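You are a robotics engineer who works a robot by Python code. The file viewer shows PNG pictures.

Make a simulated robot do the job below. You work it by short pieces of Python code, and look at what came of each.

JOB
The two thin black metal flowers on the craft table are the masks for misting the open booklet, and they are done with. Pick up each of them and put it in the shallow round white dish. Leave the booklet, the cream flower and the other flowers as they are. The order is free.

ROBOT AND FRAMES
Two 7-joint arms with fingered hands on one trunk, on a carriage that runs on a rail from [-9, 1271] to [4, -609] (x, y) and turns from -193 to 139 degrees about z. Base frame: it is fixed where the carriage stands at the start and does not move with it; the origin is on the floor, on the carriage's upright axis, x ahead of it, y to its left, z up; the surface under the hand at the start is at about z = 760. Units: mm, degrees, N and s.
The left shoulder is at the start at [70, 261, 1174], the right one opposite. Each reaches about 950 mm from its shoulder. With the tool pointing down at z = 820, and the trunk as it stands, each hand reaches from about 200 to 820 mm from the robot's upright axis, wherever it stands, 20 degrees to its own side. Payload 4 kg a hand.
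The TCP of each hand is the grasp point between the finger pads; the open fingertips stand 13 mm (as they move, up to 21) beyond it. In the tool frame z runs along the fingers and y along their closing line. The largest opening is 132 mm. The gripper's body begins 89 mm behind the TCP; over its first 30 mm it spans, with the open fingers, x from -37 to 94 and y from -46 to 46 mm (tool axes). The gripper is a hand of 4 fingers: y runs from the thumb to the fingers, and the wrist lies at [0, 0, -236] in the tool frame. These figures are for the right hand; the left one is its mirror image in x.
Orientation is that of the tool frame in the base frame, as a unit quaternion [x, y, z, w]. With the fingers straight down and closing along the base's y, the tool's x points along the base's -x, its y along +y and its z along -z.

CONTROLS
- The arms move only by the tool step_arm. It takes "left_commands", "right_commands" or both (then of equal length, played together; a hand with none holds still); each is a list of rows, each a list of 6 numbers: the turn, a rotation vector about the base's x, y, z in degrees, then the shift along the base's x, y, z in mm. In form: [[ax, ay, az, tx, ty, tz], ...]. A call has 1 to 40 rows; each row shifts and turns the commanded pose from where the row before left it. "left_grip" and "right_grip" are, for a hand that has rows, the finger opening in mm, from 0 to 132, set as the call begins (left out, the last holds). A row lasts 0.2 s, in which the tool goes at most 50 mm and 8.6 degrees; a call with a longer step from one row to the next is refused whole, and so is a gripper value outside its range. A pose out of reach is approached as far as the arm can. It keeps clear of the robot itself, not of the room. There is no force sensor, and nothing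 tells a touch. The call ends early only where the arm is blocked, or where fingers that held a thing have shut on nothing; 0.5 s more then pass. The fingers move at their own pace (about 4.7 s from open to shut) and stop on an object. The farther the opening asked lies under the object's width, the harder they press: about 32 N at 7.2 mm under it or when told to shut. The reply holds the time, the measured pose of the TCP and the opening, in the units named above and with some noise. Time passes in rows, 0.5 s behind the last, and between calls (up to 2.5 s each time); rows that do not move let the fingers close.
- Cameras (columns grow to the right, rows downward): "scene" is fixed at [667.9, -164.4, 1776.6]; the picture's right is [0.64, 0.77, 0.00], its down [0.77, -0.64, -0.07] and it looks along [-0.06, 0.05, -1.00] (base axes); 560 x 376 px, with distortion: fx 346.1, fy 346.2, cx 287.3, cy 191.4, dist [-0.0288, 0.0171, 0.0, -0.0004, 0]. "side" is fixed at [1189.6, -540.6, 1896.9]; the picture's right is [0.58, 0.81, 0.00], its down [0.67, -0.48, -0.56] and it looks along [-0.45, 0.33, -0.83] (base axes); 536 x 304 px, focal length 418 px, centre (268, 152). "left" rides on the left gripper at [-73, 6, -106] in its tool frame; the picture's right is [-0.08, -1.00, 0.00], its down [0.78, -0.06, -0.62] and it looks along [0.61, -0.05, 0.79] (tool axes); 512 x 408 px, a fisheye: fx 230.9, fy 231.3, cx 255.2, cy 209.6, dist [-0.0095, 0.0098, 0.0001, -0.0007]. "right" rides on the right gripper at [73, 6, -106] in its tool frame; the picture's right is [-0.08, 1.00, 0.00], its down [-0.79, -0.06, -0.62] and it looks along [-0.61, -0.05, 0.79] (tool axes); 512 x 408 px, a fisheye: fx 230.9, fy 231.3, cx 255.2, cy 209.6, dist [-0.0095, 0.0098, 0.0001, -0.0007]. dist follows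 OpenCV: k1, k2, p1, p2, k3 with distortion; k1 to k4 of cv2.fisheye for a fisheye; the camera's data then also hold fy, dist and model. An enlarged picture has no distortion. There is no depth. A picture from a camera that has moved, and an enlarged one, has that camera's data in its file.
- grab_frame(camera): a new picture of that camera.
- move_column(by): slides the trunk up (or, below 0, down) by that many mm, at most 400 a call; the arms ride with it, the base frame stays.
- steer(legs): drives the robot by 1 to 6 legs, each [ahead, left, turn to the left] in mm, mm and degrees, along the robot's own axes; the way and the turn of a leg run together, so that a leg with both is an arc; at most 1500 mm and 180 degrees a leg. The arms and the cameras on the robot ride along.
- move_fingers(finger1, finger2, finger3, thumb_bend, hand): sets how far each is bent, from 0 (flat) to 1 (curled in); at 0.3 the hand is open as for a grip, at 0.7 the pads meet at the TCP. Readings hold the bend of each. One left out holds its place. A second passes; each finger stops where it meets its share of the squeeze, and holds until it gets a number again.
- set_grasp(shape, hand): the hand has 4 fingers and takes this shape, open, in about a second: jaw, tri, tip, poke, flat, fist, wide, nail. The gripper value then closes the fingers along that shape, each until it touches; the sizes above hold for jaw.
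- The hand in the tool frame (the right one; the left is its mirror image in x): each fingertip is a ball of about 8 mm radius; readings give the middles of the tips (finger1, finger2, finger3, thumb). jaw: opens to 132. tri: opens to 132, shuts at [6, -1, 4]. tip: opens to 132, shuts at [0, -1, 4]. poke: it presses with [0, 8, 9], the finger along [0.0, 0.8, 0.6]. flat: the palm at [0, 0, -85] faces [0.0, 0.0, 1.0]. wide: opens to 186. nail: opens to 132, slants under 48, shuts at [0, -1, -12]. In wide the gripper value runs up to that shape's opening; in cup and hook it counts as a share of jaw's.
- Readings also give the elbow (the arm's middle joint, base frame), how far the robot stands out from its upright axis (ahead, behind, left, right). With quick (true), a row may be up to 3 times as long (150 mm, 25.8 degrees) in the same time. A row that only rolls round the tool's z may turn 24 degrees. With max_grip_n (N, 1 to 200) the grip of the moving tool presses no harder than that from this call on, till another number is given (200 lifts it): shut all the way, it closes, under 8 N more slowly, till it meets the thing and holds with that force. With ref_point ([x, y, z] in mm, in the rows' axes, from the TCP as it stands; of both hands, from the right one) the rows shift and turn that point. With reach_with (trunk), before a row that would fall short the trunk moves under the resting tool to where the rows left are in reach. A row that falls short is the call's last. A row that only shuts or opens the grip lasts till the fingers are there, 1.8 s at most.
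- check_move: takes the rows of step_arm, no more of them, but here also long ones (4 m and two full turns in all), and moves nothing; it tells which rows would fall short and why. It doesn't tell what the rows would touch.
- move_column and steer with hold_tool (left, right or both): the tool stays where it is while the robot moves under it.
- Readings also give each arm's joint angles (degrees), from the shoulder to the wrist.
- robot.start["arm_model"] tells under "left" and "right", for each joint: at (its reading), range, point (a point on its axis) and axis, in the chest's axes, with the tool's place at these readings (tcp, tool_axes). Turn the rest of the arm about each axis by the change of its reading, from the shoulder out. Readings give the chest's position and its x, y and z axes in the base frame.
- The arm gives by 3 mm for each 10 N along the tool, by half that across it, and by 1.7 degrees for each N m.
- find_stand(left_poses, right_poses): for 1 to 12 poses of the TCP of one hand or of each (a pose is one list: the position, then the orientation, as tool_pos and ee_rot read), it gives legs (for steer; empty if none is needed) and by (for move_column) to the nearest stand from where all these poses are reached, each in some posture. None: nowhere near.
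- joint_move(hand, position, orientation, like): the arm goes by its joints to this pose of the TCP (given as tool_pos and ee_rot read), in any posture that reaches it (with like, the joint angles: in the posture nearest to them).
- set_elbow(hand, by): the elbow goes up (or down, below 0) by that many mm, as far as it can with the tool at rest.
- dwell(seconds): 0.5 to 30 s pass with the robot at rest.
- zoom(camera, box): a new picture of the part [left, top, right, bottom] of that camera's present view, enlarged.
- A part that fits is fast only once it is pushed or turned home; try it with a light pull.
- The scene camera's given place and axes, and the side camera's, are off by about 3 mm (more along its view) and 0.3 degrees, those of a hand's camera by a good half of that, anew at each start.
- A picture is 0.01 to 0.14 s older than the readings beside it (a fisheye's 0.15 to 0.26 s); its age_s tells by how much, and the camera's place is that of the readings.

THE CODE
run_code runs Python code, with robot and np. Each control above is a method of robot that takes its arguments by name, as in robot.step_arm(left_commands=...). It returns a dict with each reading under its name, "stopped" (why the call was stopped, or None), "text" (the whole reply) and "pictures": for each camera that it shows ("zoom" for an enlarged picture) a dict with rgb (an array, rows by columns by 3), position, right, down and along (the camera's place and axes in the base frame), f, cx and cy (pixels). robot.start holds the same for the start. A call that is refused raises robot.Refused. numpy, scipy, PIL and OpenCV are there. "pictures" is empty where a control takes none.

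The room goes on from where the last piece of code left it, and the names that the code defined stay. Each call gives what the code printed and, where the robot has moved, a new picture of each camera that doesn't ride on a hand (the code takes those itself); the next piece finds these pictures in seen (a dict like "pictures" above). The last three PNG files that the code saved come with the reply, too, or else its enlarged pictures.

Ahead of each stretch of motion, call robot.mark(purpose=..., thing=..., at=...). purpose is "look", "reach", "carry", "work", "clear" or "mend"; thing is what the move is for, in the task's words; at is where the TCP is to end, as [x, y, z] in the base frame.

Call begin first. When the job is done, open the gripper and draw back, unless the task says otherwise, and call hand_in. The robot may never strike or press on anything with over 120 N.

Request:
begin()

```text
The code runs in /workdir/runs/start0.
t: 0.0
left_tool_pos: [598.9, 186.9, 1079.6]
left_ee_rot: [0.001, 1.0, 0.0, -0.001]
left_width: 131.8
left_shape: jaw
left_bend: [0.3, 0.3, 0.3, 0.3]
left_fingertips: [[-23.2, 73.7, 4.4], [0.5, 74.2, 5.6], [23.0, 74.6, 5.0], [0.1, -76.0, 3.6]]
left_joint angles: [98.4, 32.6, -80.6, 76.4, -86.2, 105.2, -45.1]
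left_elbow: [396.6, 433.9, 1225.8]
right_tool_pos: [606.3, -285.1, 991.3]
right_ee_rot: [0.0, 1.0, -0.001, 0.0]
right_width: 131.9
right_shape: jaw
right_bend: [0.3, 0.3, 0.3, 0.3]
right_fingertips: [[22.9, 74.0, 5.0], [0.2, 74.5, 5.2], [-23.0, 74.5, 4.9], [-0.1, -75.3, 4.0]]
right_joint angles: [79.2, 42.1, -62.9, 79.7, -101.9, 107.8, 123.9]
right_elbow: [361.6, -490.7, 1135.5]
trunk travel left (down, up): [-651.0, 289.0]
robot x, y, heading: [-2.1, 3.5, -0.4]
stands out: [698.0, 219.0, 1482.0, 820.0]
chest position: [-0.3, -0.0, 1174.6]
chest axes: [[1.0, 0.0, 0.0], [0.0, 1.0, 0.0], [0.0, 0.0, 1.0]]
at 0 s; pictures: scene, side
```

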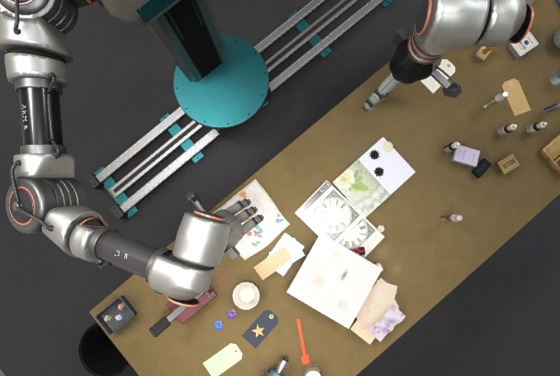

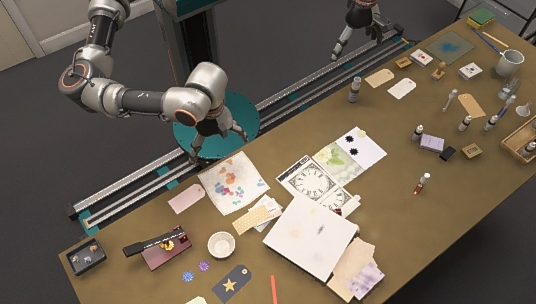

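```python
from PIL import Image
import cv2
def save(p,name): Image.fromarray(p['rgb']).save(name)
print(robot.start.keys())
z1=robot.zoom(camera='scene',box=[345,125,425,205]); print(z1['text'])
z2=robot.zoom(camera='side',box=[325,115,395,185]);
z3=robot.zoom(camera='scene',box=[200,260,290,340]);
for i,z in enumerate([z1,z2,z3]):
    p=z['pictures']['zoom']; print({k:v for k,v in p.items() if k!='rgb'}, p['rgb'].shape); save(p,f'z{i}.png')
```

```text
dict_keys(['stopped', 'text', 't', 'left_tool_pos', 'left_ee_rot', 'left_width', 'left_shape', 'left_bend', 'left_fingertips', 'left_joint angles', 'left_elbow', 'right_tool_pos', 'right_ee_rot', 'right_width', 'right_shape', 'right_bend', 'right_fingertips', 'right_joint angles', 'right_elbow', 'trunk travel left (down, up)', 'robot x, y, heading', 'stands out', 'chest position', 'chest axes', 'pictures', 'arm_model'])
4.67 times; it has an f, cx and cy of its own
{'position': array([ 667.9, -164.4, 1776.6]), 'right': array([0.6396, 0.7687, 0.    ]), 'down': array([ 0.7667, -0.6379, -0.0726]), 'along': array([-0.0558,  0.0464, -0.9974]), 'f': 1615.8, 'cx': -178.2, 'cy': 311.5, 'age_s': 0.106} (375, 560, 3)
{'position': array([1189.6, -540.6, 1896.9]), 'right': array([0.5829, 0.8125, 0.    ]), 'down': array([ 0.6742, -0.4837, -0.5581]), 'along': array([-0.4535,  0.3253, -0.8298]), 'f': 1813.6, 'cx': -131.5, 'cy': 160.7, 'age_s': 0.072} (304, 536, 3)
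{'position': array([ 667.9, -164.4, 1776.6]), 'right': array([0.6396, 0.7687, 0.    ]), 'down': array([ 0.7667, -0.6379, -0.0726]), 'along': array([-0.0558,  0.0464, -0.9974]), 'f': 1607.5, 'cx': 477.4, 'cy': -318.9, 'age_s': 0.106} (375, 560, 3)
at 0 s; pictures: z0.png, z1.png, z2.png
```

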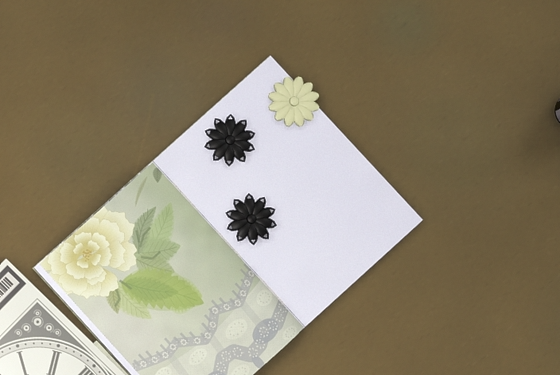

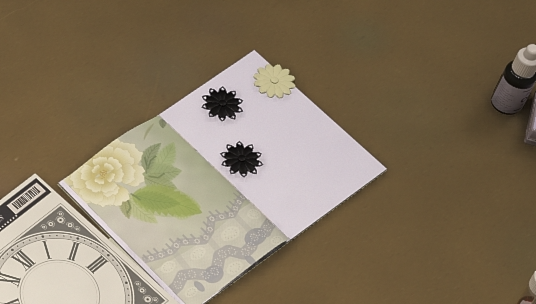

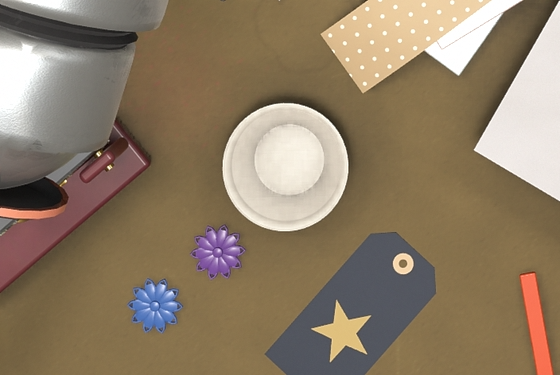

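```python
Z={}
def zz(name,cam,box):
    p=robot.zoom(camera=cam,box=box)['pictures']['zoom']; Z[name]=p
    im=Image.fromarray(p['rgb']); im=im.resize((im.width*2,im.height*2),Image.LANCZOS); im.save(name+'.png')
    print(name,p['f'],p['cx'],p['cy'],p['rgb'].shape); return p
zz('a','scene',[352,137,406,183]); zz('b','side',[332,125,378,163]); zz('c','side',[196,225,246,265])
print(robot.start['arm_model'])
```

```text
a 2808.9 -466.6 443.3 (375, 560, 3)
b 3340.9 -428.0 216.0 (304, 536, 3)
c 3173.9 625.2 -554.8 (304, 536, 3)
{'left': {'at': [98.4, 32.59, -80.58, 76.38, -86.23, 105.18, -45.11], 'range': [[-66.0, 170.0], [-23.0, 147.0], [-147.0, 147.0], [2.0, 144.0], [-164.0, 164.0], [-115.0, 115.0], [-172.0, 172.0]], 'point': [[70.0, 187.9, 0.0], [70.0, 261.0, 0.0], [163.2, 321.2, 13.8], [396.3, 435.7, 53.4], [490.3, 386.2, 83.0], [598.2, 187.3, 141.9], [598.2, 187.3, 86.9]], 'axis': [[0.0, -1.0, 0.0], [-0.1461, 0.0, 0.9893], [-0.8335, -0.5387, -0.1231], [0.2314, -0.1379, -0.963], [-0.6839, 0.681, -0.2618], [0.7056, 0.7086, -0.0002], [0.0001, 0.0001, 1.0]], 'slides': [False, False, False, False, False, False, False], 'tcp': [598.2, 187.3, -94.5], 'tool_axes': [[-1.0, -0.0002, 0.0001], [-0.0002, 1.0, -0.0001], [-0.0001, -0.0001, -1.0]]}, 'right': {'at': [79.23, 42.08, -62.89, 79.74, -101.9, 107.84, 123.9], 'range': [[-66.0, 170.0], [-23.0, 147.0], [-147.0, 147.0], [2.0, 144.0], [-164.0, 164.0], [-115.0, 115.0], [-172.0, 172.0]], 'point': [[70.0, -187.9, 0.0], [70.0, -261.0, 0.0], [151.5, -336.0, -15.5], [362.7, -490.0, -41.2], [465.0, -458.3, -15.0], [606.5, -285.3, 53.8], [606.5, -285.3, -1.2]], 'axis': [[0.0, -1.0, 0.0], [-0.187, 0.0, -0.9824], [0.7291, -0.6701, -0.1388], [-0.1335, -0.3382, 0.9316], [0.7904, 0.5308, 0.306], [-0.5575, 0.8302, 0.0001], [-0.0004, -0.0002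, -1.0]], 'slides': [False, False, False, False, False, False, False], 'tcp': [606.4, -285.3, -182.6], 'tool_axes': [[-1.0, 0.0002, 0.0004], [0.0002, 1.0, -0.0002], [-0.0004, -0.0002, -1.0]]}}
at 0 s; pictures: a.png, b.png, c.png
```

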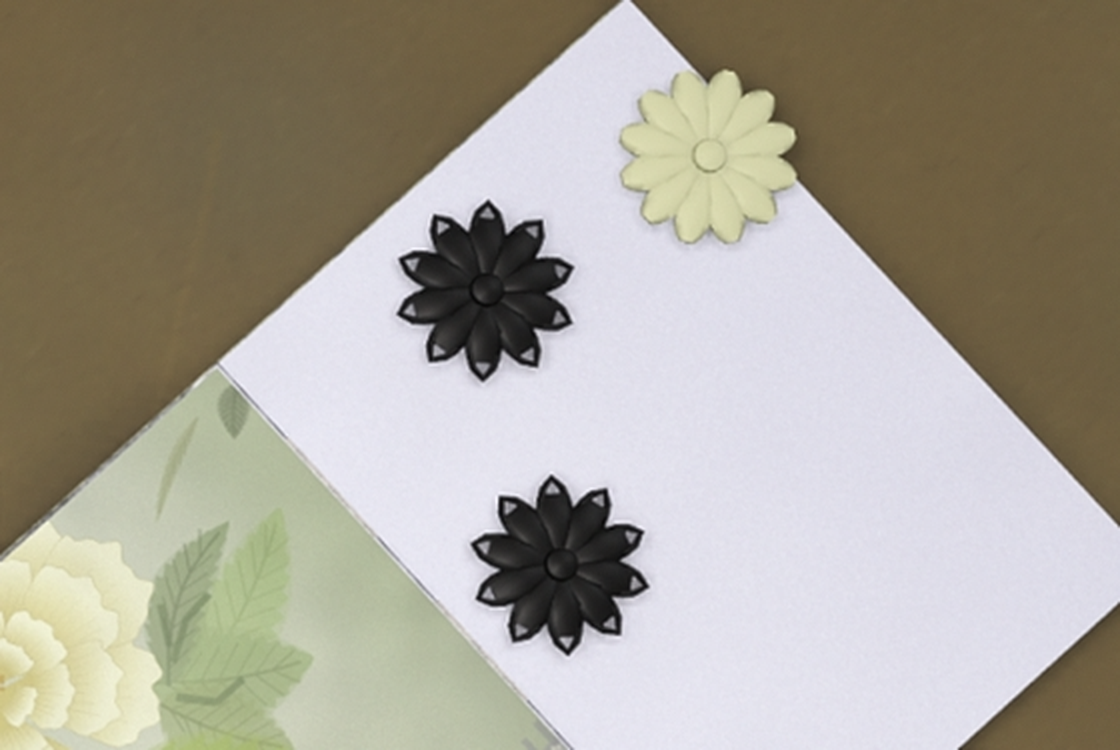

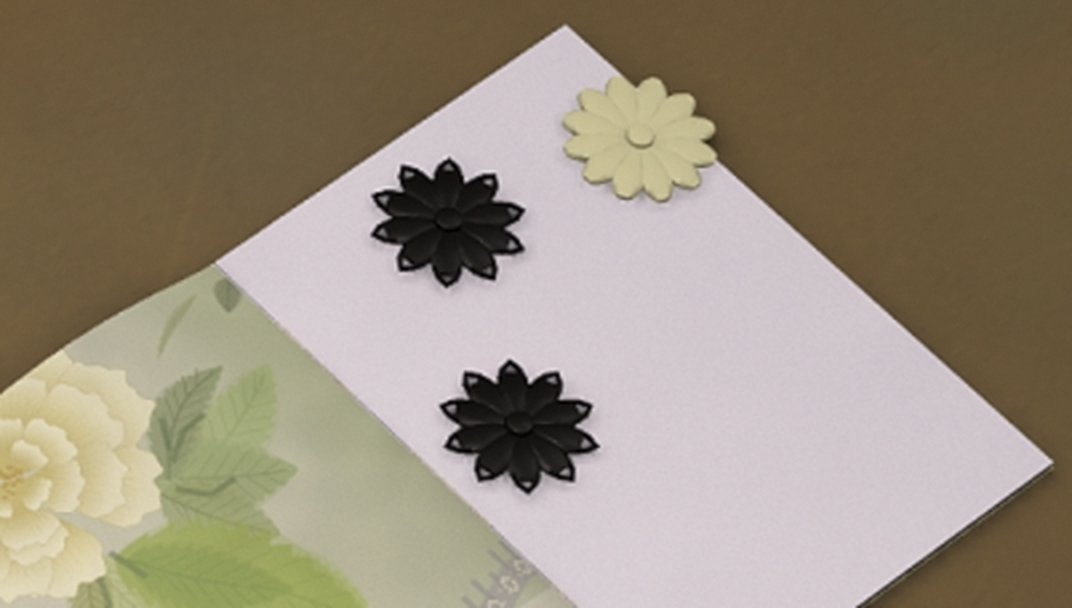

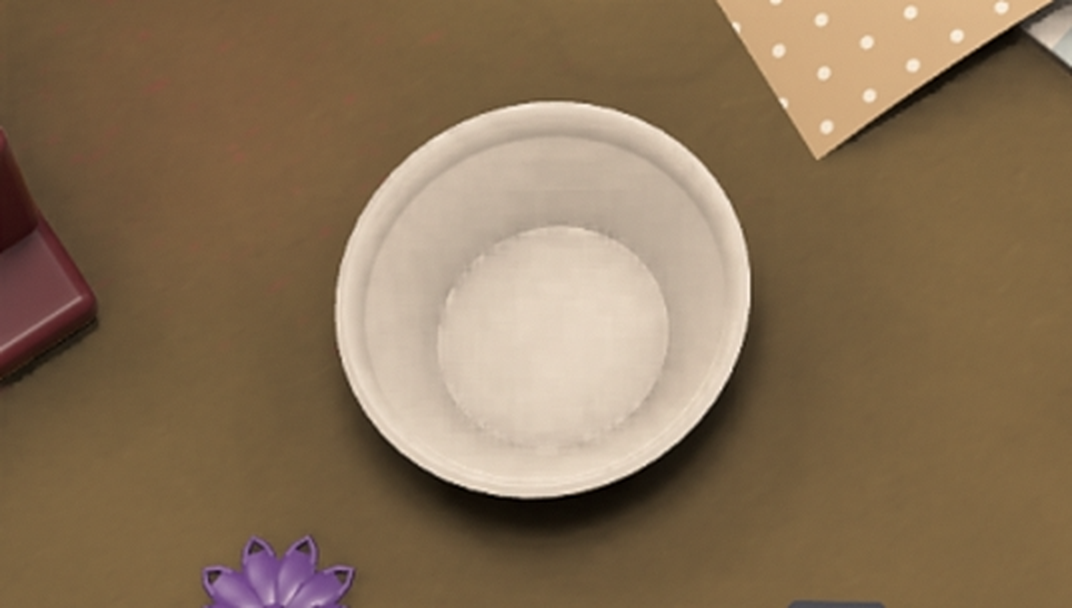

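```python
from scipy.spatial.transform import Rotation as R
np.set_printoptions(precision=1,suppress=True,linewidth=150)
def ray(p,u,v,s=1):
    if s!=1: u=(u+.5)/s-.5; v=(v+.5)/s-.5
    d=np.array(p['along'])+np.array(p['right'])*(u-p['cx'])/p['f']+np.array(p['down'])*(v-p['cy'])/p['f']
    return np.array(p['position']),d/np.linalg.norm(d)
def tri(*rs):
    A=np.zeros((3,3));b=np.zeros(3)
    for o,d in rs:
        M=np.eye(3)-np.outer(d,d);A+=M;b+=M@o
    x=np.linalg.solve(A,b)
    return x,[round(float(np.linalg.norm(np.cross(x-o,d))),1) for o,d in rs]
def onz(r,z):
    o,d=r; return o+d*(z-o[2])/d[2]
def proj(p,x,s=1):
    d=np.array(x)-p['position']; 
    u=p['cx']+p['f']*(d@p['right'])/(d@p['along']); v=p['cy']+p['f']*(d@p['down'])/(d@p['along'])
    return np.array([(u+.5)*s-.5,(v+.5)*s-.5])
for n,a,b in [('F1',(486,289),(448,219)),('F2',(561,565),(519,423)),('cream',(709,155),(640,135)),('corner',(627,-1),(566,25)),('spine',(219,364),(217,263))]:
    print(n,tri(ray(Z['a'],*a,2),ray(Z['b'],*b,2)),onz(ray(Z['a'],*a,2),765))
P0=z1['pictures']['zoom'];P1=z2['pictures']['zoom'];P2=z3['pictures']['zoom']
for n,a,b in [('c1',(270,55),(254,50)),('c2',(423,219),(386,169)),('c3',(34,269),(59,182)),('paper',(6,259),(36,174))]:
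    print(n,tri(ray(P0,*a),ray(P1,*b)))
print('dish bottom',tri(ray(P2,289,159),ray(Z['c'],553,337,2)))
print('dish rim',tri(ray(P2,285.5,167),ray(Z['c'],543,299,2)))
print('dots corner',tri(ray(P2,363,93),ray(Z['c'],818,159,2)))
for a in [(488,200),(484,381),(398,262),(573,323)]: print(onz(ray(Z['a'],*a,2),765))
for a in [(222,167),(349,167)]: print(onz(ray(P2,*a),790))
for a in [(255,159),(324,159)]: print(onz(ray(P2,*a),765))
```

```text
F1 (array([692.2, 146.5, 779.3]), [0.1, 0.1]) [692.5 150.9 765. ]
F2 (array([738.5, 124.2, 779.2]), [0.0, 0.0]) [739.5 128.3 765. ]
cream (array([699.5, 193.2, 779.5]), [0.1, 0.1]) [699.8 198.3 765. ]
corner (array([668.6, 201. , 778.3]), [0.2, 0.2]) [668.5 205.7 765. ]
spine (array([672. , 101.5, 777.4]), [0.3, 0.3]) [671.9 104.6 765. ]
c1 (array([667.9, 201.5, 777.2]), [0.1, 0.1])
c2 (array([807.1, 207.1, 775.9]), [0.3, 0.3])
c3 (array([676.1,   0.2, 779.7]), [0.2, 0.2])
paper (array([660.3,  -9. , 779. ]), [0.3, 0.3])
dish bottom (array([ 763.3, -393.4,  776.4]), [0.1, 0.1])
dish rim (array([ 763.7, -393.5,  796.1]), [0.0, 0.0])
dots corner (array([ 761.8, -333.9,  773.9]), [0.0, 0.0])
[680.4 161.9 765. ]
[705.1 139.6 765. ]
[678.5 141.8 765. ]
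[707.4 159.  765. ]
[ 739.8 -424.3  790. ]
[ 788.8 -365.5  790. ]
[ 750.9 -412.2  765. ]
[ 778.2 -379.4  765. ]
at 0 s; pictures: none, as the robot has not moved
```

```python
L0=robot.grab_frame(camera='left')['pictures']['left']; R0=robot.grab_frame(camera='right')['pictures']['right']
print({k:v for k,v in R0.items() if k!='rgb'})
for p,n in [(L0,'l.png'),(R0,'r.png')]:
    im=Image.fromarray(p['rgb']); im.resize((im.width*2,im.height*2),Image.LANCZOS).save(n)
def q(yaw): return list((R.from_euler('z',yaw,degrees=True)*R.from_quat([0,1,0,0])).as_quat())
poses=[[692,147,770]+q(30),[738,124,770]+q(72),[763,-393,790]+q(30),[763,-393,860]+q(30),[738,124,860]+q(72)]
print(robot.find_stand(right_poses=poses)['text'])
for a,b in [((488,200),(484,381)),((552,476),(568,654))]:
    d=onz(ray(Z['a'],*a,2),775)-onz(ray(Z['a'],*b,2),775); print(np.linalg.norm(d),np.degrees(np.arctan2(d[1],d[0])))
```

```text
{'position': array([ 532.4, -280.4, 1098.5]), 'right': array([ 0.1,  1. , -0. ]), 'down': array([ 0.8, -0.1,  0.6]), 'along': array([ 0.6, -0. , -0.8]), 'f': 230.9, 'cx': 255.2, 'cy': 209.6, 'fy': 231.3, 'dist': array([-0.,  0.,  0., -0.]), 'model': 'fisheye', 'age_s': 0.207}
legs: [[0.5, -70.1, 0.0], [0.0, 0.0, 60.0]]
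by: 0.0
32.97451800642813 137.937113453491
32.24955724453834 144.2427314162325
at 0 s; pictures: scene, side, l.png, r.png
```

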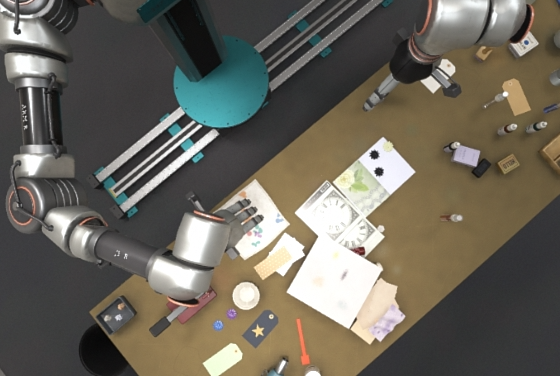

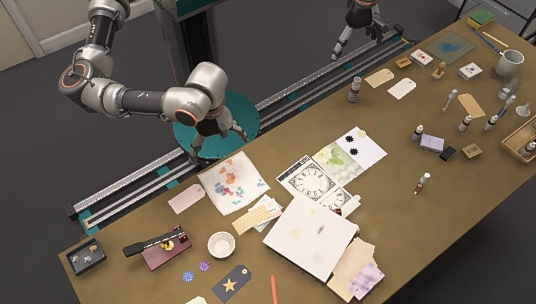

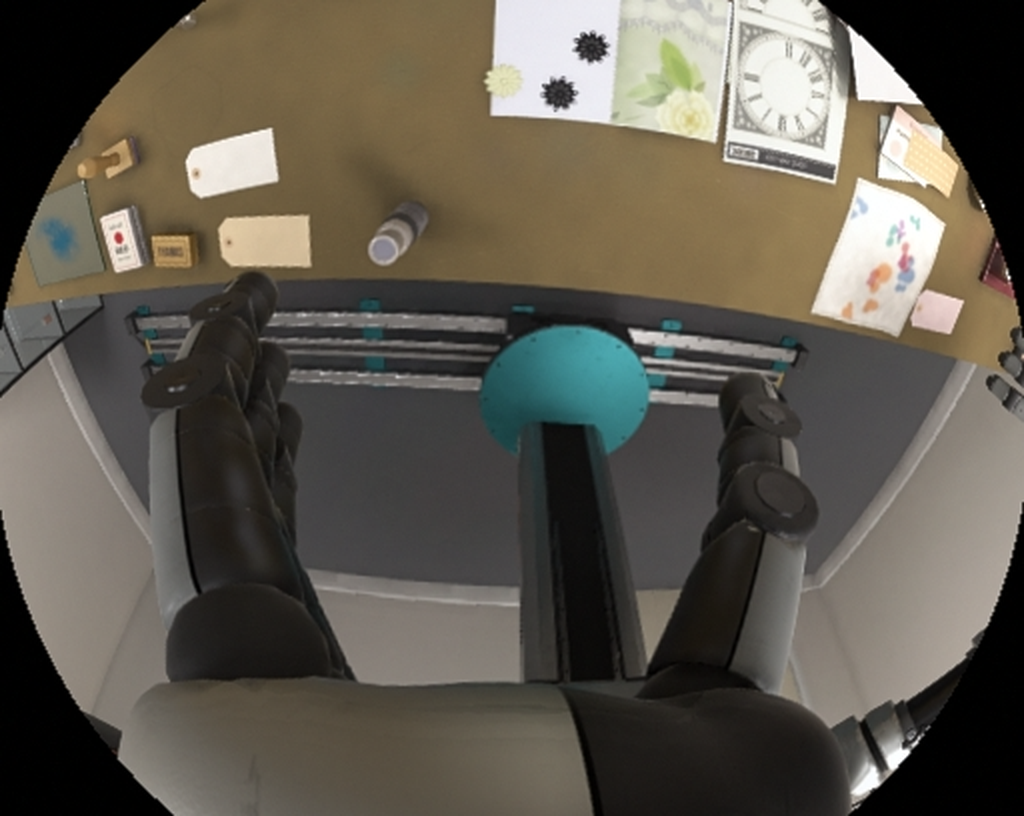

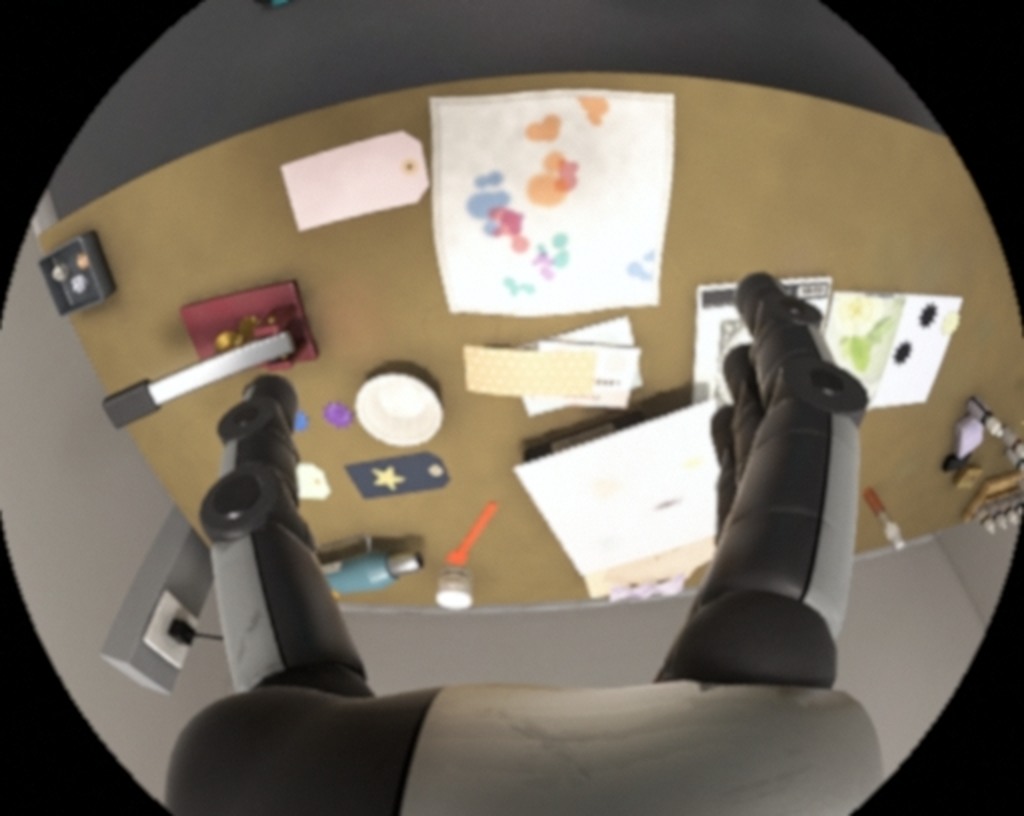

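```python
zz('la','left',[236,5,326,75]); zz('ra','right',[425,135,495,195]); zz('rd','right',[160,170,245,238])
```

```text
la 819.5 120.6 1053.9 (512, 512, 3)
ra 566.0 -514.7 437.3 (512, 512, 3)
rd 1283.2 568.3 289.9 (512, 512, 3)
at 0 s; pictures: la.png, ra.png, rd.png
```

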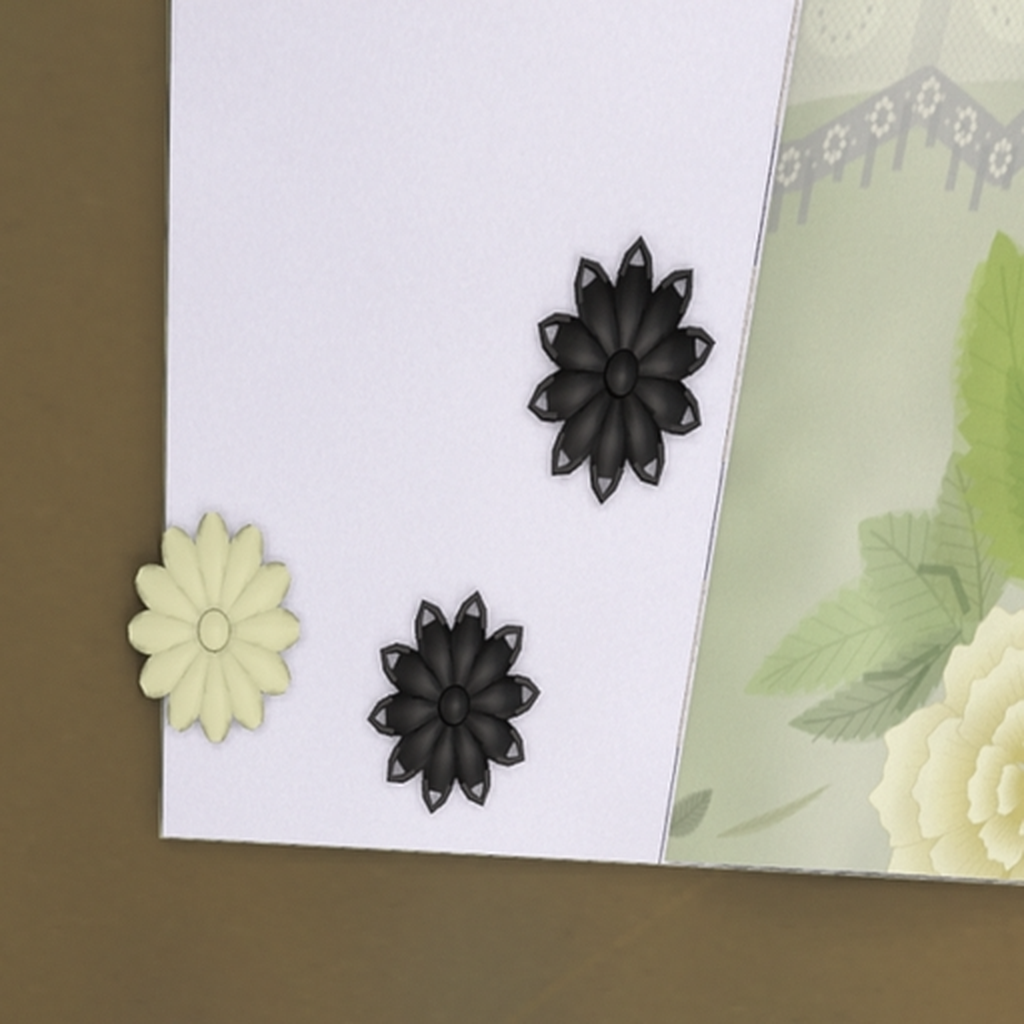

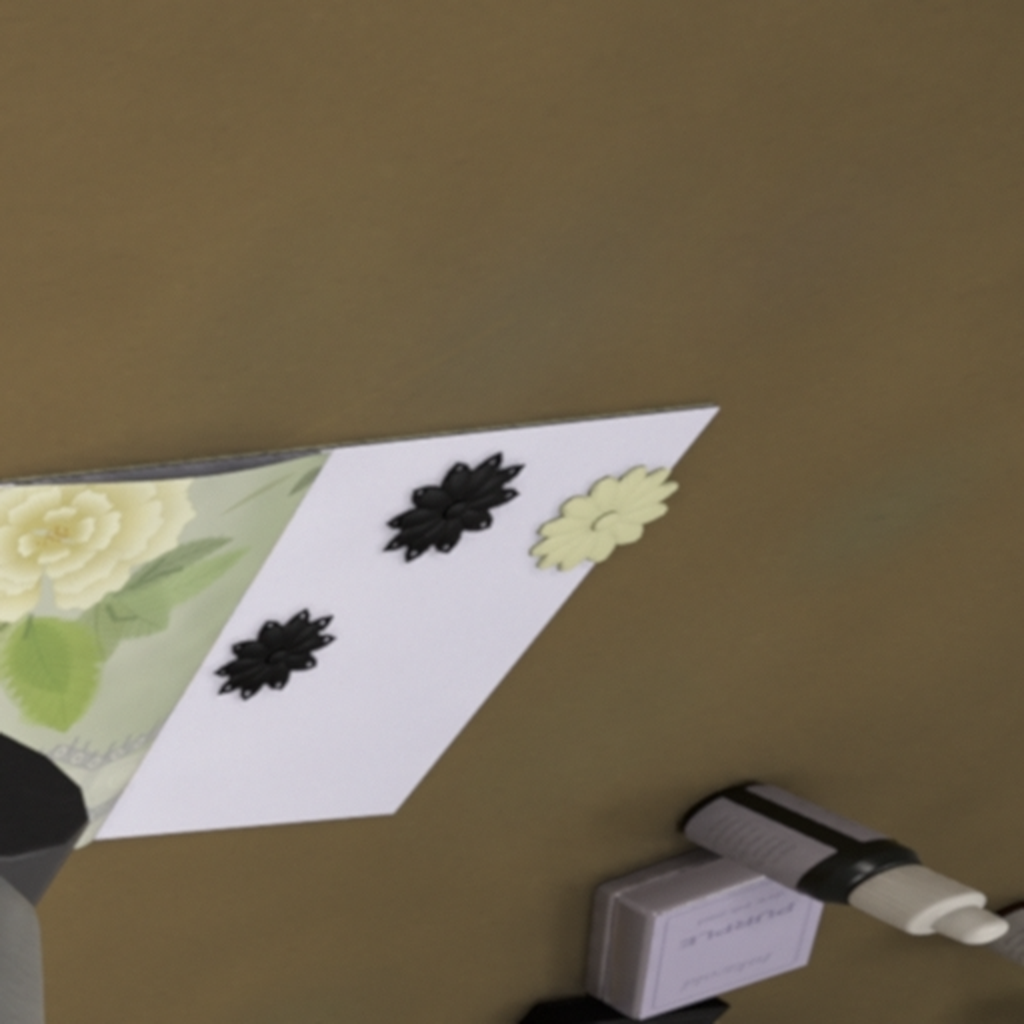

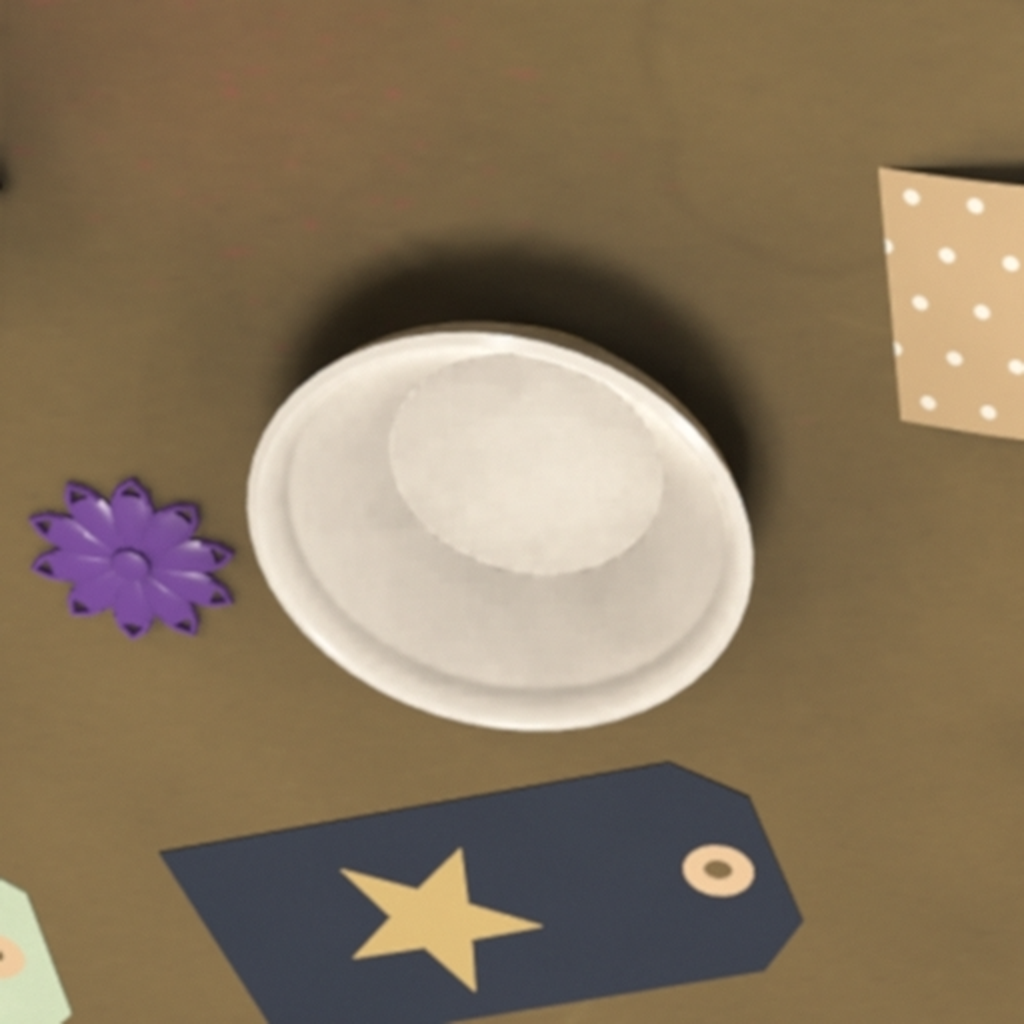

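```python
Z['P0']=P0;Z['P1']=P1;Z['P2']=P2
obs={'F1':[('a',486,289,2),('b',448,219,2),('la',454,705,2),('ra',453,511,2)],
'F2':[('a',561,565,2),('b',519,423,2),('la',621,373,2),('ra',275,658,2)],
'cream':[('a',709,155,2),('b',640,135,2),('la',213,630,2),('ra',608,523,2)],
'corner':[('P0',270,55,1),('b',566,25,2),('la',162,837,2),('ra',719,408,2)],
'spine':[('a',219,364,2),('b',217,263,2),('la',660,862,2),('ra',330,451,2)],
'dishb':[('P2',289,159,1),('c',553,337,2),('rd',526,464,2)],
'dishr':[('P2',285.5,167,1),('c',543,299,2),('rd',500,535,2)],
'dots':[('P2',363,93,1),('c',818,159,2),('rd',901,420,2)]}
for n,o in obs.items():
    rs=[ray(Z[k],u,v,s) for k,u,v,s in o]
    print(n,tri(*rs),tri(*rs[-2:]))
```

```text
F1 (array([690.6, 152.3, 766.2]), [2.6, 4.0, 2.6, 2.0]) (array([691.9, 153.8, 762.6]), [1.0, 1.0])
F2 (array([737.4, 129.7, 766.4]), [2.7, 3.9, 2.5, 2.0]) (array([738.9, 131.1, 762.8]), [0.9, 0.9])
cream (array([697.8, 199.5, 767.1]), [2.7, 3.6, 2.6, 1.8]) (array([699. , 201.6, 763.7]), [1.1, 1.1])
corner (array([666. , 208.1, 764.3]), [2.5, 3.7, 2.5, 1.9]) (array([666.9, 209.9, 760.8]), [1.1, 1.1])
spine (array([670. , 106.5, 764.1]), [2.6, 4.0, 2.2, 2.0]) (array([670.9, 107.4, 760.7]), [0.9, 0.9])
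dishb (array([ 761.5, -394.2,  769.4]), [2.5, 1.9, 2.2]) (array([ 760. , -393.7,  769.1]), [1.5, 1.5])
dishr (array([ 761.7, -394.5,  788.2]), [2.9, 2.2, 2.5]) (array([ 759.8, -393.9,  787.9]), [1.7, 1.7])
dots (array([ 759.9, -334.5,  766.3]), [2.6, 2.1, 2.3]) (array([ 758.3, -334. ,  766. ]), [1.7, 1.7])
at 0 s; pictures: none, as the robot has not moved
```

```python
from scipy.optimize import least_squares
M=robot.start['arm_model']['right']
at=np.array(M['at']);rng=np.array(M['range']);pts=np.array(M['point']);axs=np.array(M['axis'])
def fk(qq):
    Rm=np.eye(3);t=np.zeros(3);el=None
    for i in range(7):
        Ri=R.from_rotvec(axs[i]/np.linalg.norm(axs[i])*np.radians(qq[i]-at[i])).as_matrix()
        t=t+Rm@(pts[i]-Ri@pts[i]);Rm=Rm@Ri
        if i==3: el=Rm@pts[3]+t
    return Rm@np.array(M['tcp'])+t,Rm@np.array(M['tool_axes']).T,el
def ik(p,yaw,head,y0=0,q0=at,zc=1174.6):
    Rc=R.from_euler('z',head,degrees=True).as_matrix()
    pt=Rc.T@(np.array(p)-[0,y0,zc]);Rt=Rc.T@R.from_quat(q(yaw)).as_matrix()
    def f(x):
        a,b,_=fk(x);return np.r_[a-pt,300*R.from_matrix(b@Rt.T).as_rotvec(),0.003*(x-q0)]
    s=least_squares(f,np.clip(q0,rng[:,0]+3.1,rng[:,1]-3.1),bounds=(rng[:,0]+3,rng[:,1]-3))
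    return s.x,np.linalg.norm(s.fun[:6]),Rc@fk(s.x)[2]+[0,y0,zc]
for head in [30,35,40,45,50,60]:
    print('head',head,R.from_euler('z',head,degrees=True).apply([606,-285,991]))
    qq=at
    for p,y in [([691,153,775],30),([691,153,860],30),([760,-394,860],30),([760,-394,785],30),([738,130,775],72),([760,-394,785],72),([760,-394,785],0)]:
        qq,e,el=ik(p,y,head,q0=qq);print(p,y,qq,round(e,1),el)
```

```text
head 30 [667.3  56.2 991. ]
[691, 153, 775] 30 [  66.8   24.9  -69.2   54.3 -113.    86.   116.4] 0.0 [ 538.8 -140.6 1046.6]
[691, 153, 860] 30 [  72.8   27.   -67.8   59.7 -110.4   94.1  119. ] 0.0 [ 551.3 -148.4 1083.6]
[760, -394, 860] 30 [ 60.8  81.9 -68.5  59.9 -89.7  81.5  67.3] 0.0 [ 440.  -468.5 1144.8]
[760, -394, 785] 30 [ 53.6  78.2 -71.1  55.2 -86.1  72.2  65.3] 0.0 [ 449.1 -456.2 1120.3]
[738, 130, 775] 72 [  72.9   24.9  -81.1   43.3 -101.8   79.8   66.2] 0.0 [ 547.3 -134.2 1076.1]
[760, -394, 785] 72 [ 60.5  78.5 -80.8  55.3 -83.2  70.6  23.1] 0.0 [ 451.4 -455.4 1127.6]
[760, -394, 785] 0 [ 61.1  78.6 -81.6  55.3 -83.   70.5  95.1] 0.0 [ 451.5 -455.3 1128.2]
head 35 [659.9 114.1 991. ]
[691, 153, 775] 30 [  64.6   33.4  -68.1   61.6 -111.8   86.2  119.9] 0.0 [ 556.9 -149.5 1044.9]
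[691, 153, 860] 30 [  70.8   35.4  -66.5   66.7 -109.1   94.5  122.3] 0.0 [ 568.6 -155.7 1080.8]
[760, -394, 860] 30 [ 61.6  90.5 -76.7  62.7 -82.8  76.8  66.4] 0.0 [ 443.2 -463.5 1168.1]
[760, -394, 785] 30 [ 54.8  86.4 -81.5  58.4 -77.1  66.4  64.1] 0.0 [ 457.6 -449.8 1147.2]
[738, 130, 775] 72 [ 75.2  34.5 -89.4  51.7 -94.8  76.3  70.7] 0.0 [ 570.6 -145.3 1091.9]
[760, -394, 785] 72 [ 66.1  86.5 -94.1  58.5 -75.7  65.6  21.9] 0.0 [ 458.9 -449.  1150.7]
[760, -394, 785] 0 [ 66.6  86.5 -94.7  58.5 -75.7  65.6  93.9] 0.0 [ 458.9 -449.  1150.8]
head 40 [647.4 171.2 991. ]
[691, 153, 775] 30 [  62.2   41.7  -67.    68.  -110.3   85.7  122.9] 0.0 [ 572.8 -155.7 1046.7]
[691, 153, 860] 30 [  68.5   43.8  -65.3   72.9 -107.4   94.3  125.1] 0.0 [ 583.4 -161.1 1081.2]
[760, -394, 860] 30 [ 66.1  98.3 -86.7  64.7 -77.8  73.2  64.7] 0.0 [ 445.6 -453.9 1185.5]
[760, -394, 785] 30 [ 60.8  93.7 -95.   60.7 -69.9  61.6  61.7] 0.0 [ 465.3 -438.3 1168.7]
[738, 130, 775] 72 [ 79.2  43.2 -99.4  58.9 -88.1  71.6  74.1] 0.0 [ 590.4 -148.9 1114.8]
[760, -394, 785] 72 [  75.3   93.8 -107.8   60.6  -71.8   62.7   20.1] 0.0 [ 463.3 -439.8 1164.1]
[760, -394, 785] 0 [  74.4   93.8 -106.9   60.6  -71.6   62.6   92.1] 0.0 [ 463.4 -439.8 1164.4]
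head 45 [630. 227. 991.]
[691, 153, 775] 30 [  59.6   50.   -66.1   73.7 -108.2   84.4  125.5] 0.0 [ 586.8 -159.9 1053.2]
[691, 153, 860] 30 [  66.1   52.2  -64.2   78.4 -105.4   93.3  127.4] 0.0 [ 596.  -165.3 1085.7]
[760, -394, 860] 30 [ 73.1 105.6 -95.9  65.7 -76.2  71.9  62.7] 0.0 [ 445.6 -442.9 1191.9]
[760, -394, 785] 30 [  71.3  100.6 -108.8   61.8  -67.    59.7   59.3] 0.0 [ 468.2 -426.5 1177.6]
[738, 130, 775] 72 [  84.2   51.1 -109.5   65.2  -82.9   66.7   76.2] 0.0 [ 606.  -147.1 1138.2]
[760, -394, 785] 72 [  84.9  101.5 -117.1   61.5  -72.3   62.7   18.4] 0.0 [ 462.3 -431.  1164.4]
[760, -394, 785] 0 [  81.5  101.2 -115.1   61.6  -70.9   61.9   90.2] 0.0 [ 463.8 -430.  1168. ]
head 50 [607.9 281.  991. ]
[691, 153, 775] 30 [  57.    58.4  -66.1   78.6 -105.4   82.   127.7] 0.0 [ 599.4 -161.8 1065.5]
[691, 153, 860] 30 [  63.7   60.8  -63.8   83.2 -102.7   91.3  129.3] 0.0 [ 606.4 -168.3 1095.7]
[760, -394, 860] 30 [  80.6  112.8 -102.    65.6  -77.8   72.9   60.6] 0.0 [ 442.6 -431.3 1187.1]
[760, -394, 785] 30 [  85.   108.5 -118.6   61.6  -71.1   62.    57.9] 0.0 [ 462.5 -418.2 1167.6]
[738, 130, 775] 72 [  88.3   58.9 -116.5   70.6  -80.9   63.5   77.7] 0.0 [ 617.1 -144.4 1154.3]
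[760, -394, 785] 72 [  89.8  109.2 -120.    61.4  -74.4   63.9   16.5] 0.0 [ 458.8 -420.5 1159.2]
[760, -394, 785] 0 [  84.5  108.4 -118.4   61.6  -70.8   61.8   87.8] 0.0 [ 462.8 -417.9 1168.5]
head 60 [549.8 382.3 991. ]
[691, 153, 775] 30 [ 54.2  75.5 -71.6  86.6 -97.8  73.2 130.8] 0.0 [ 619.4 -155.6 1111.1]
[691, 153, 860] 30 [ 60.7  78.9 -67.7  91.3 -95.6  83.7 131.6] 0.0 [ 619.5 -168.9 1135.8]
[760, -394, 860] 30 [  89.3  126.7 -104.8   62.8  -82.4   76.5   55.2] 0.0 [ 436.  -400.3 1169.2]
[760, -394, 785] 30 [  98.8  124.9 -117.7   58.2  -83.3   70.    53.4] 0.0 [ 446.5 -391.6 1131. ]
[738, 130, 775] 72 [  90.4   75.9 -118.4   78.9  -84.    62.6   79.5] 0.0 [ 627.  -145.2 1160.5]
[760, -394, 785] 72 [  93.4  123.4 -119.8   58.5  -76.7   66.1   10.8] 0.0 [ 453.  -389.7 1148.3]
[760, -394, 785] 0 [  88.4  122.  -121.5   58.8  -70.7   62.8   81.9] 0.0 [ 459.4 -386.6 1163.1]
at 0 s; pictures: none, as the robot has not moved
```

```python
zz('m1','side',[220,150,400,300]); zz('m2','scene',[240,170,420,350]); zz('m3','side',[300,0,536,130])
```

```text
m1 846.4 182.9 4.1 (304, 536, 3)
m2 716.3 190.5 44.4 (375, 560, 3)
m3 948.5 -72.7 345.2 (304, 536, 3)
at 0 s; pictures: m1.png, m2.png, m3.png
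```

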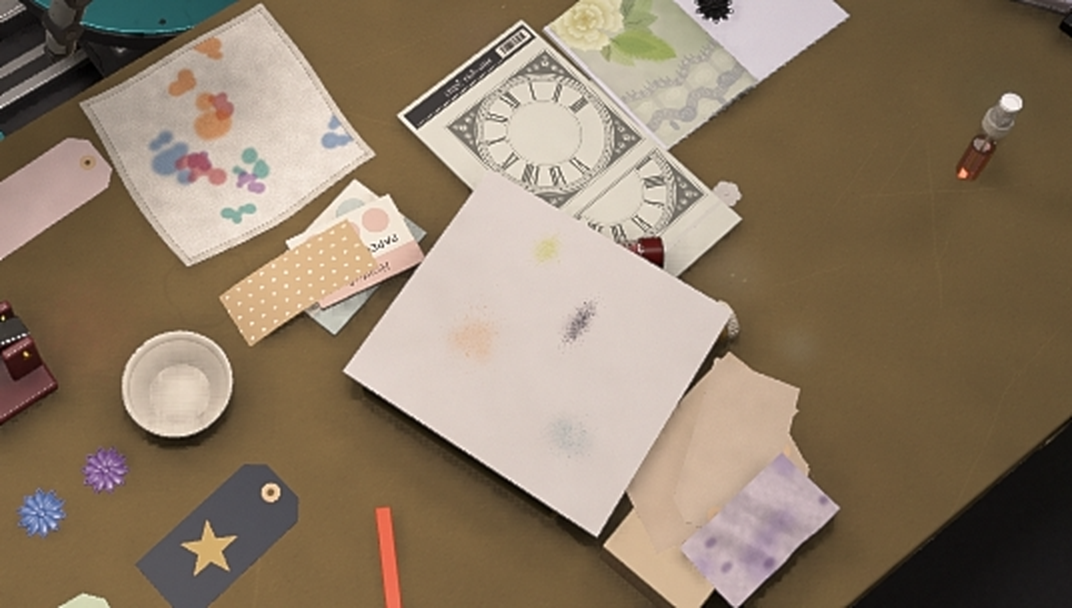

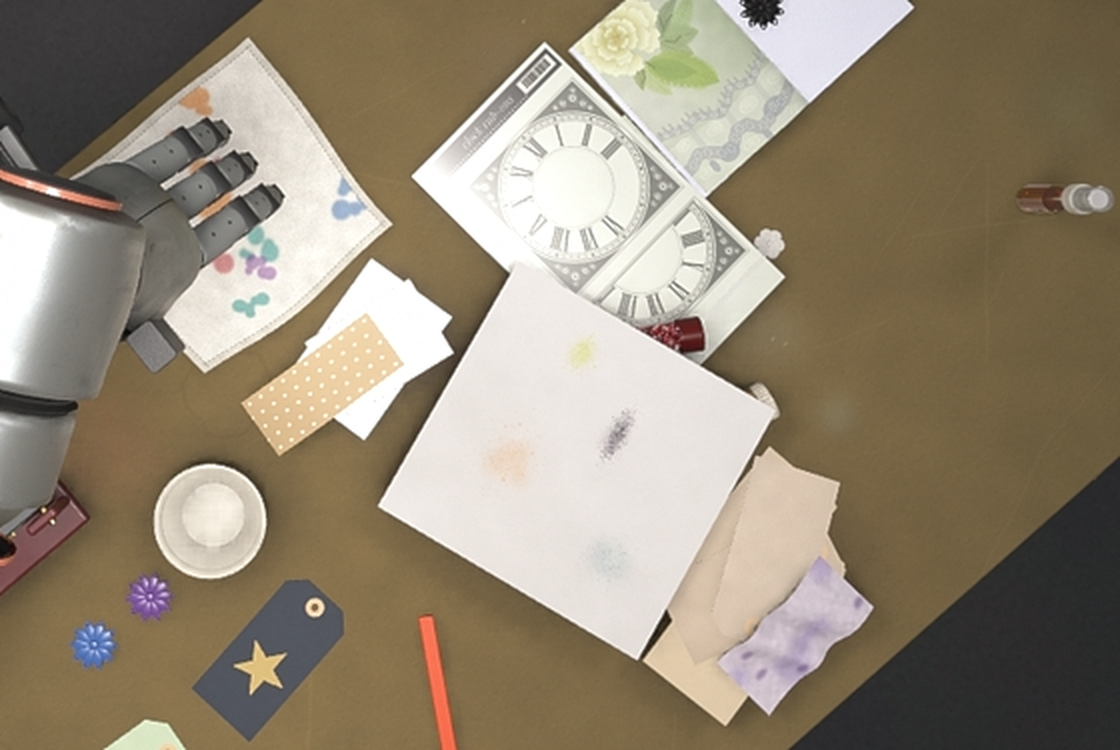

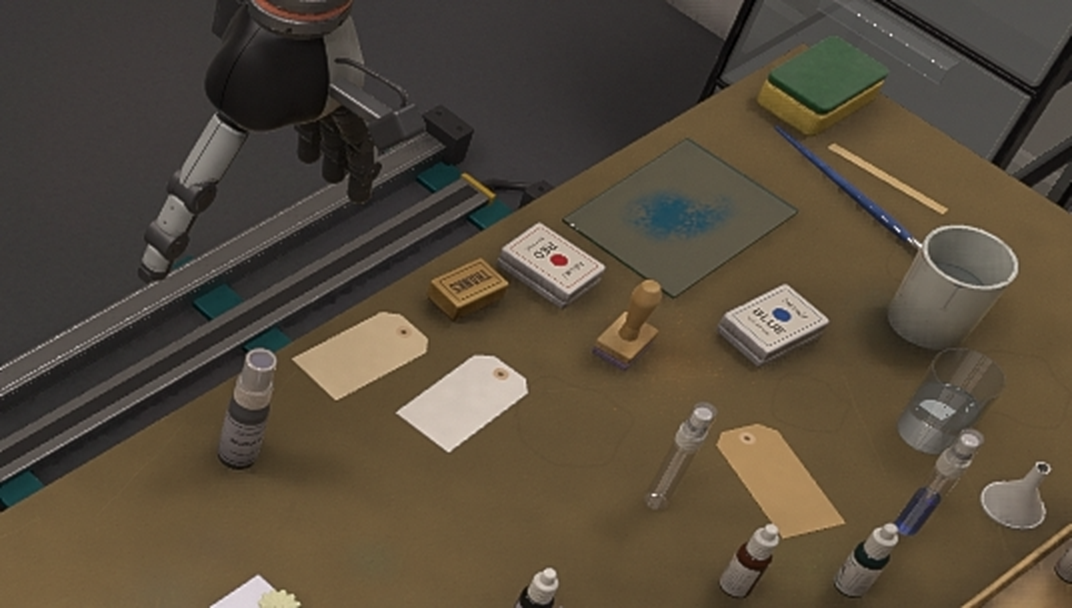

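```python
def show(r):
    global S
    S=r
    print('stopped',r['stopped'],'t',r['t'])
    for k in ['right_tool_pos','right_ee_rot','right_width','right_bend','right_fingertips','right_joint angles','robot x, y, heading','chest position']: print(' ',k,np.array(r[k]).tolist())
robot.mark(purpose='reach',thing='first black metal flower',at=[691,153,768])
show(robot.steer(legs=[[0,0,35]]))
show(robot.set_grasp(shape='nail',hand='right'))
def pic(name,cam='right'):
    p=robot.grab_frame(camera=cam)['pictures'][cam]; Z[name]=p
    im=Image.fromarray(p['rgb']); im.resize((im.width*2,im.height*2),Image.LANCZOS).save(name+'.png'); return p
pic('r1')
```

```text
stopped None t 1.9
  right_tool_pos [661.1, 110.6, 992.1]
  right_ee_rot [-0.297, 0.955, -0.002, 0.0]
  right_width 131.9
  right_bend [0.3, 0.3, 0.3, 0.3]
  right_fingertips [[22.9, 74.0, 5.0], [0.2, 74.5, 5.2], [-23.0, 74.5, 4.9], [-0.1, -75.3, 4.0]]
  right_joint angles [79.3, 42.0, -62.9, 79.7, -101.9, 107.9, 123.9]
  robot x, y, heading [-2.9, 2.4, 34.7]
  chest position [-0.9, 0.6, 1173.9]
stopped None t 2.8
  right_tool_pos [661.2, 108.8, 991.1]
  right_ee_rot [-0.297, 0.955, 0.0, -0.001]
  right_width 132.0
  right_bend [0.04, 0.3, 0.04, 0.26]
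  right_fingertips [[22.8, 98.5, -9.9], [0.2, 74.5, 5.2], [-22.7, 98.6, -9.1], [-0.1, -76.6, 3.8]]
  right_joint angles [79.2, 42.1, -62.9, 79.7, -101.9, 107.8, 123.9]
  robot x, y, heading [-2.9, 2.4, 34.7]
  chest position [0.4, -0.4, 1174.2]
at 3 s; pictures: scene, side, r1.png
```

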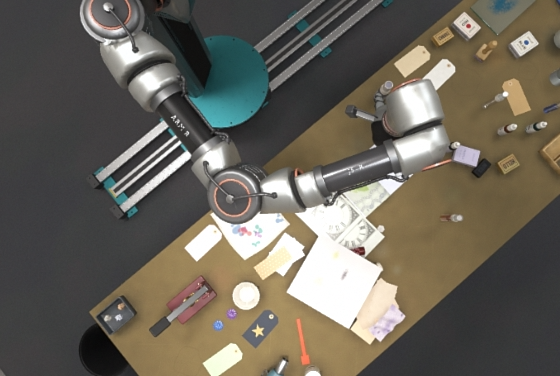

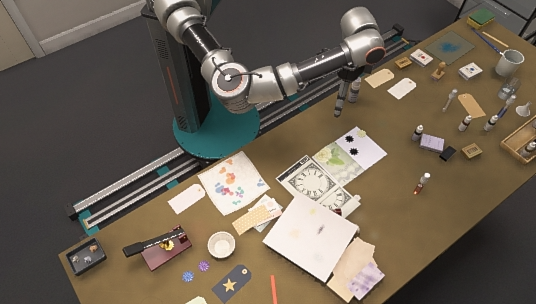

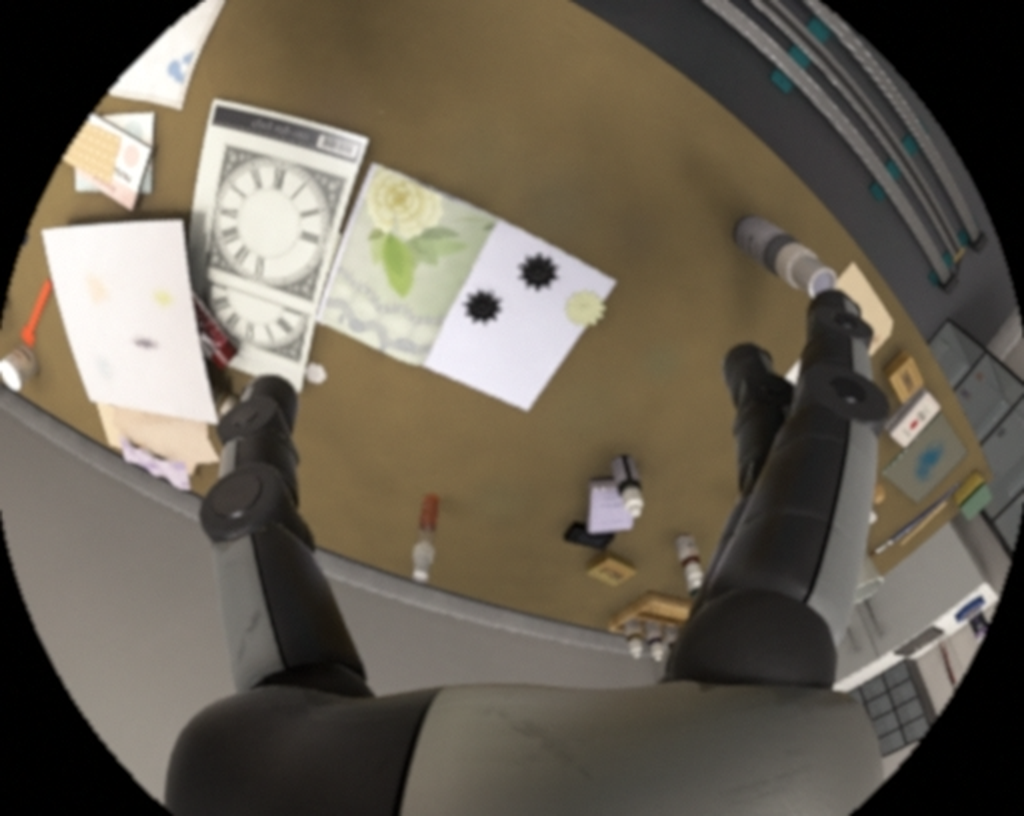

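```python
zz('r1z','right',[225,100,315,175])
print('bottle',onz(ray(Z['m3'],240,452,2),760),'dropper',onz(ray(P1,510,105),760))
def yawof(r):
    m=R.from_quat(r['right_ee_rot']).as_matrix(); return np.degrees(np.arctan2(m[1,1],m[0,1]))-90
cmd=np.array(S['right_tool_pos'],float); cyaw=yawof(S); print(cmd,cyaw)
def line(to,yaw,n):
    s=np.linspace(0,1,n+1); s=s*s*(3-2*s) if n>2 else s
    return [[0,0,float((yaw-cyaw)*d)]+[float(x) for x in (np.array(to)-cmd)*d] for d in np.diff(s)]
def play(rows,**k):
    global cmd,cyaw
    r=robot.step_arm(right_commands=rows,**k); a=np.sum(rows,0); cmd=cmd+a[3:]; cyaw+=a[2]; show(r); print('  cmd',cmd,cyaw,'yaw',yawof(r)); return r
rows=line([691,153,797],30,12)
print(robot.check_move(right_commands=rows)['text'])
```

```text
r1z 1187.5 169.4 658.6 (512, 512, 3)
bottle [560.7 284.3 760. ] dropper [814.6 337.3 760. ]
[661.2 108.8 991.1] 34.550808064785514
every row is in reach
right fingertips at the last pose, as now bent (base frame): [[622.0, 228.0, 806.0], [654.0, 218.0, 792.0], [661.0, 251.0, 806.0], [729.0, 88.0, 793.0]]
at 3 s; pictures: scene, side, r1z.png
```

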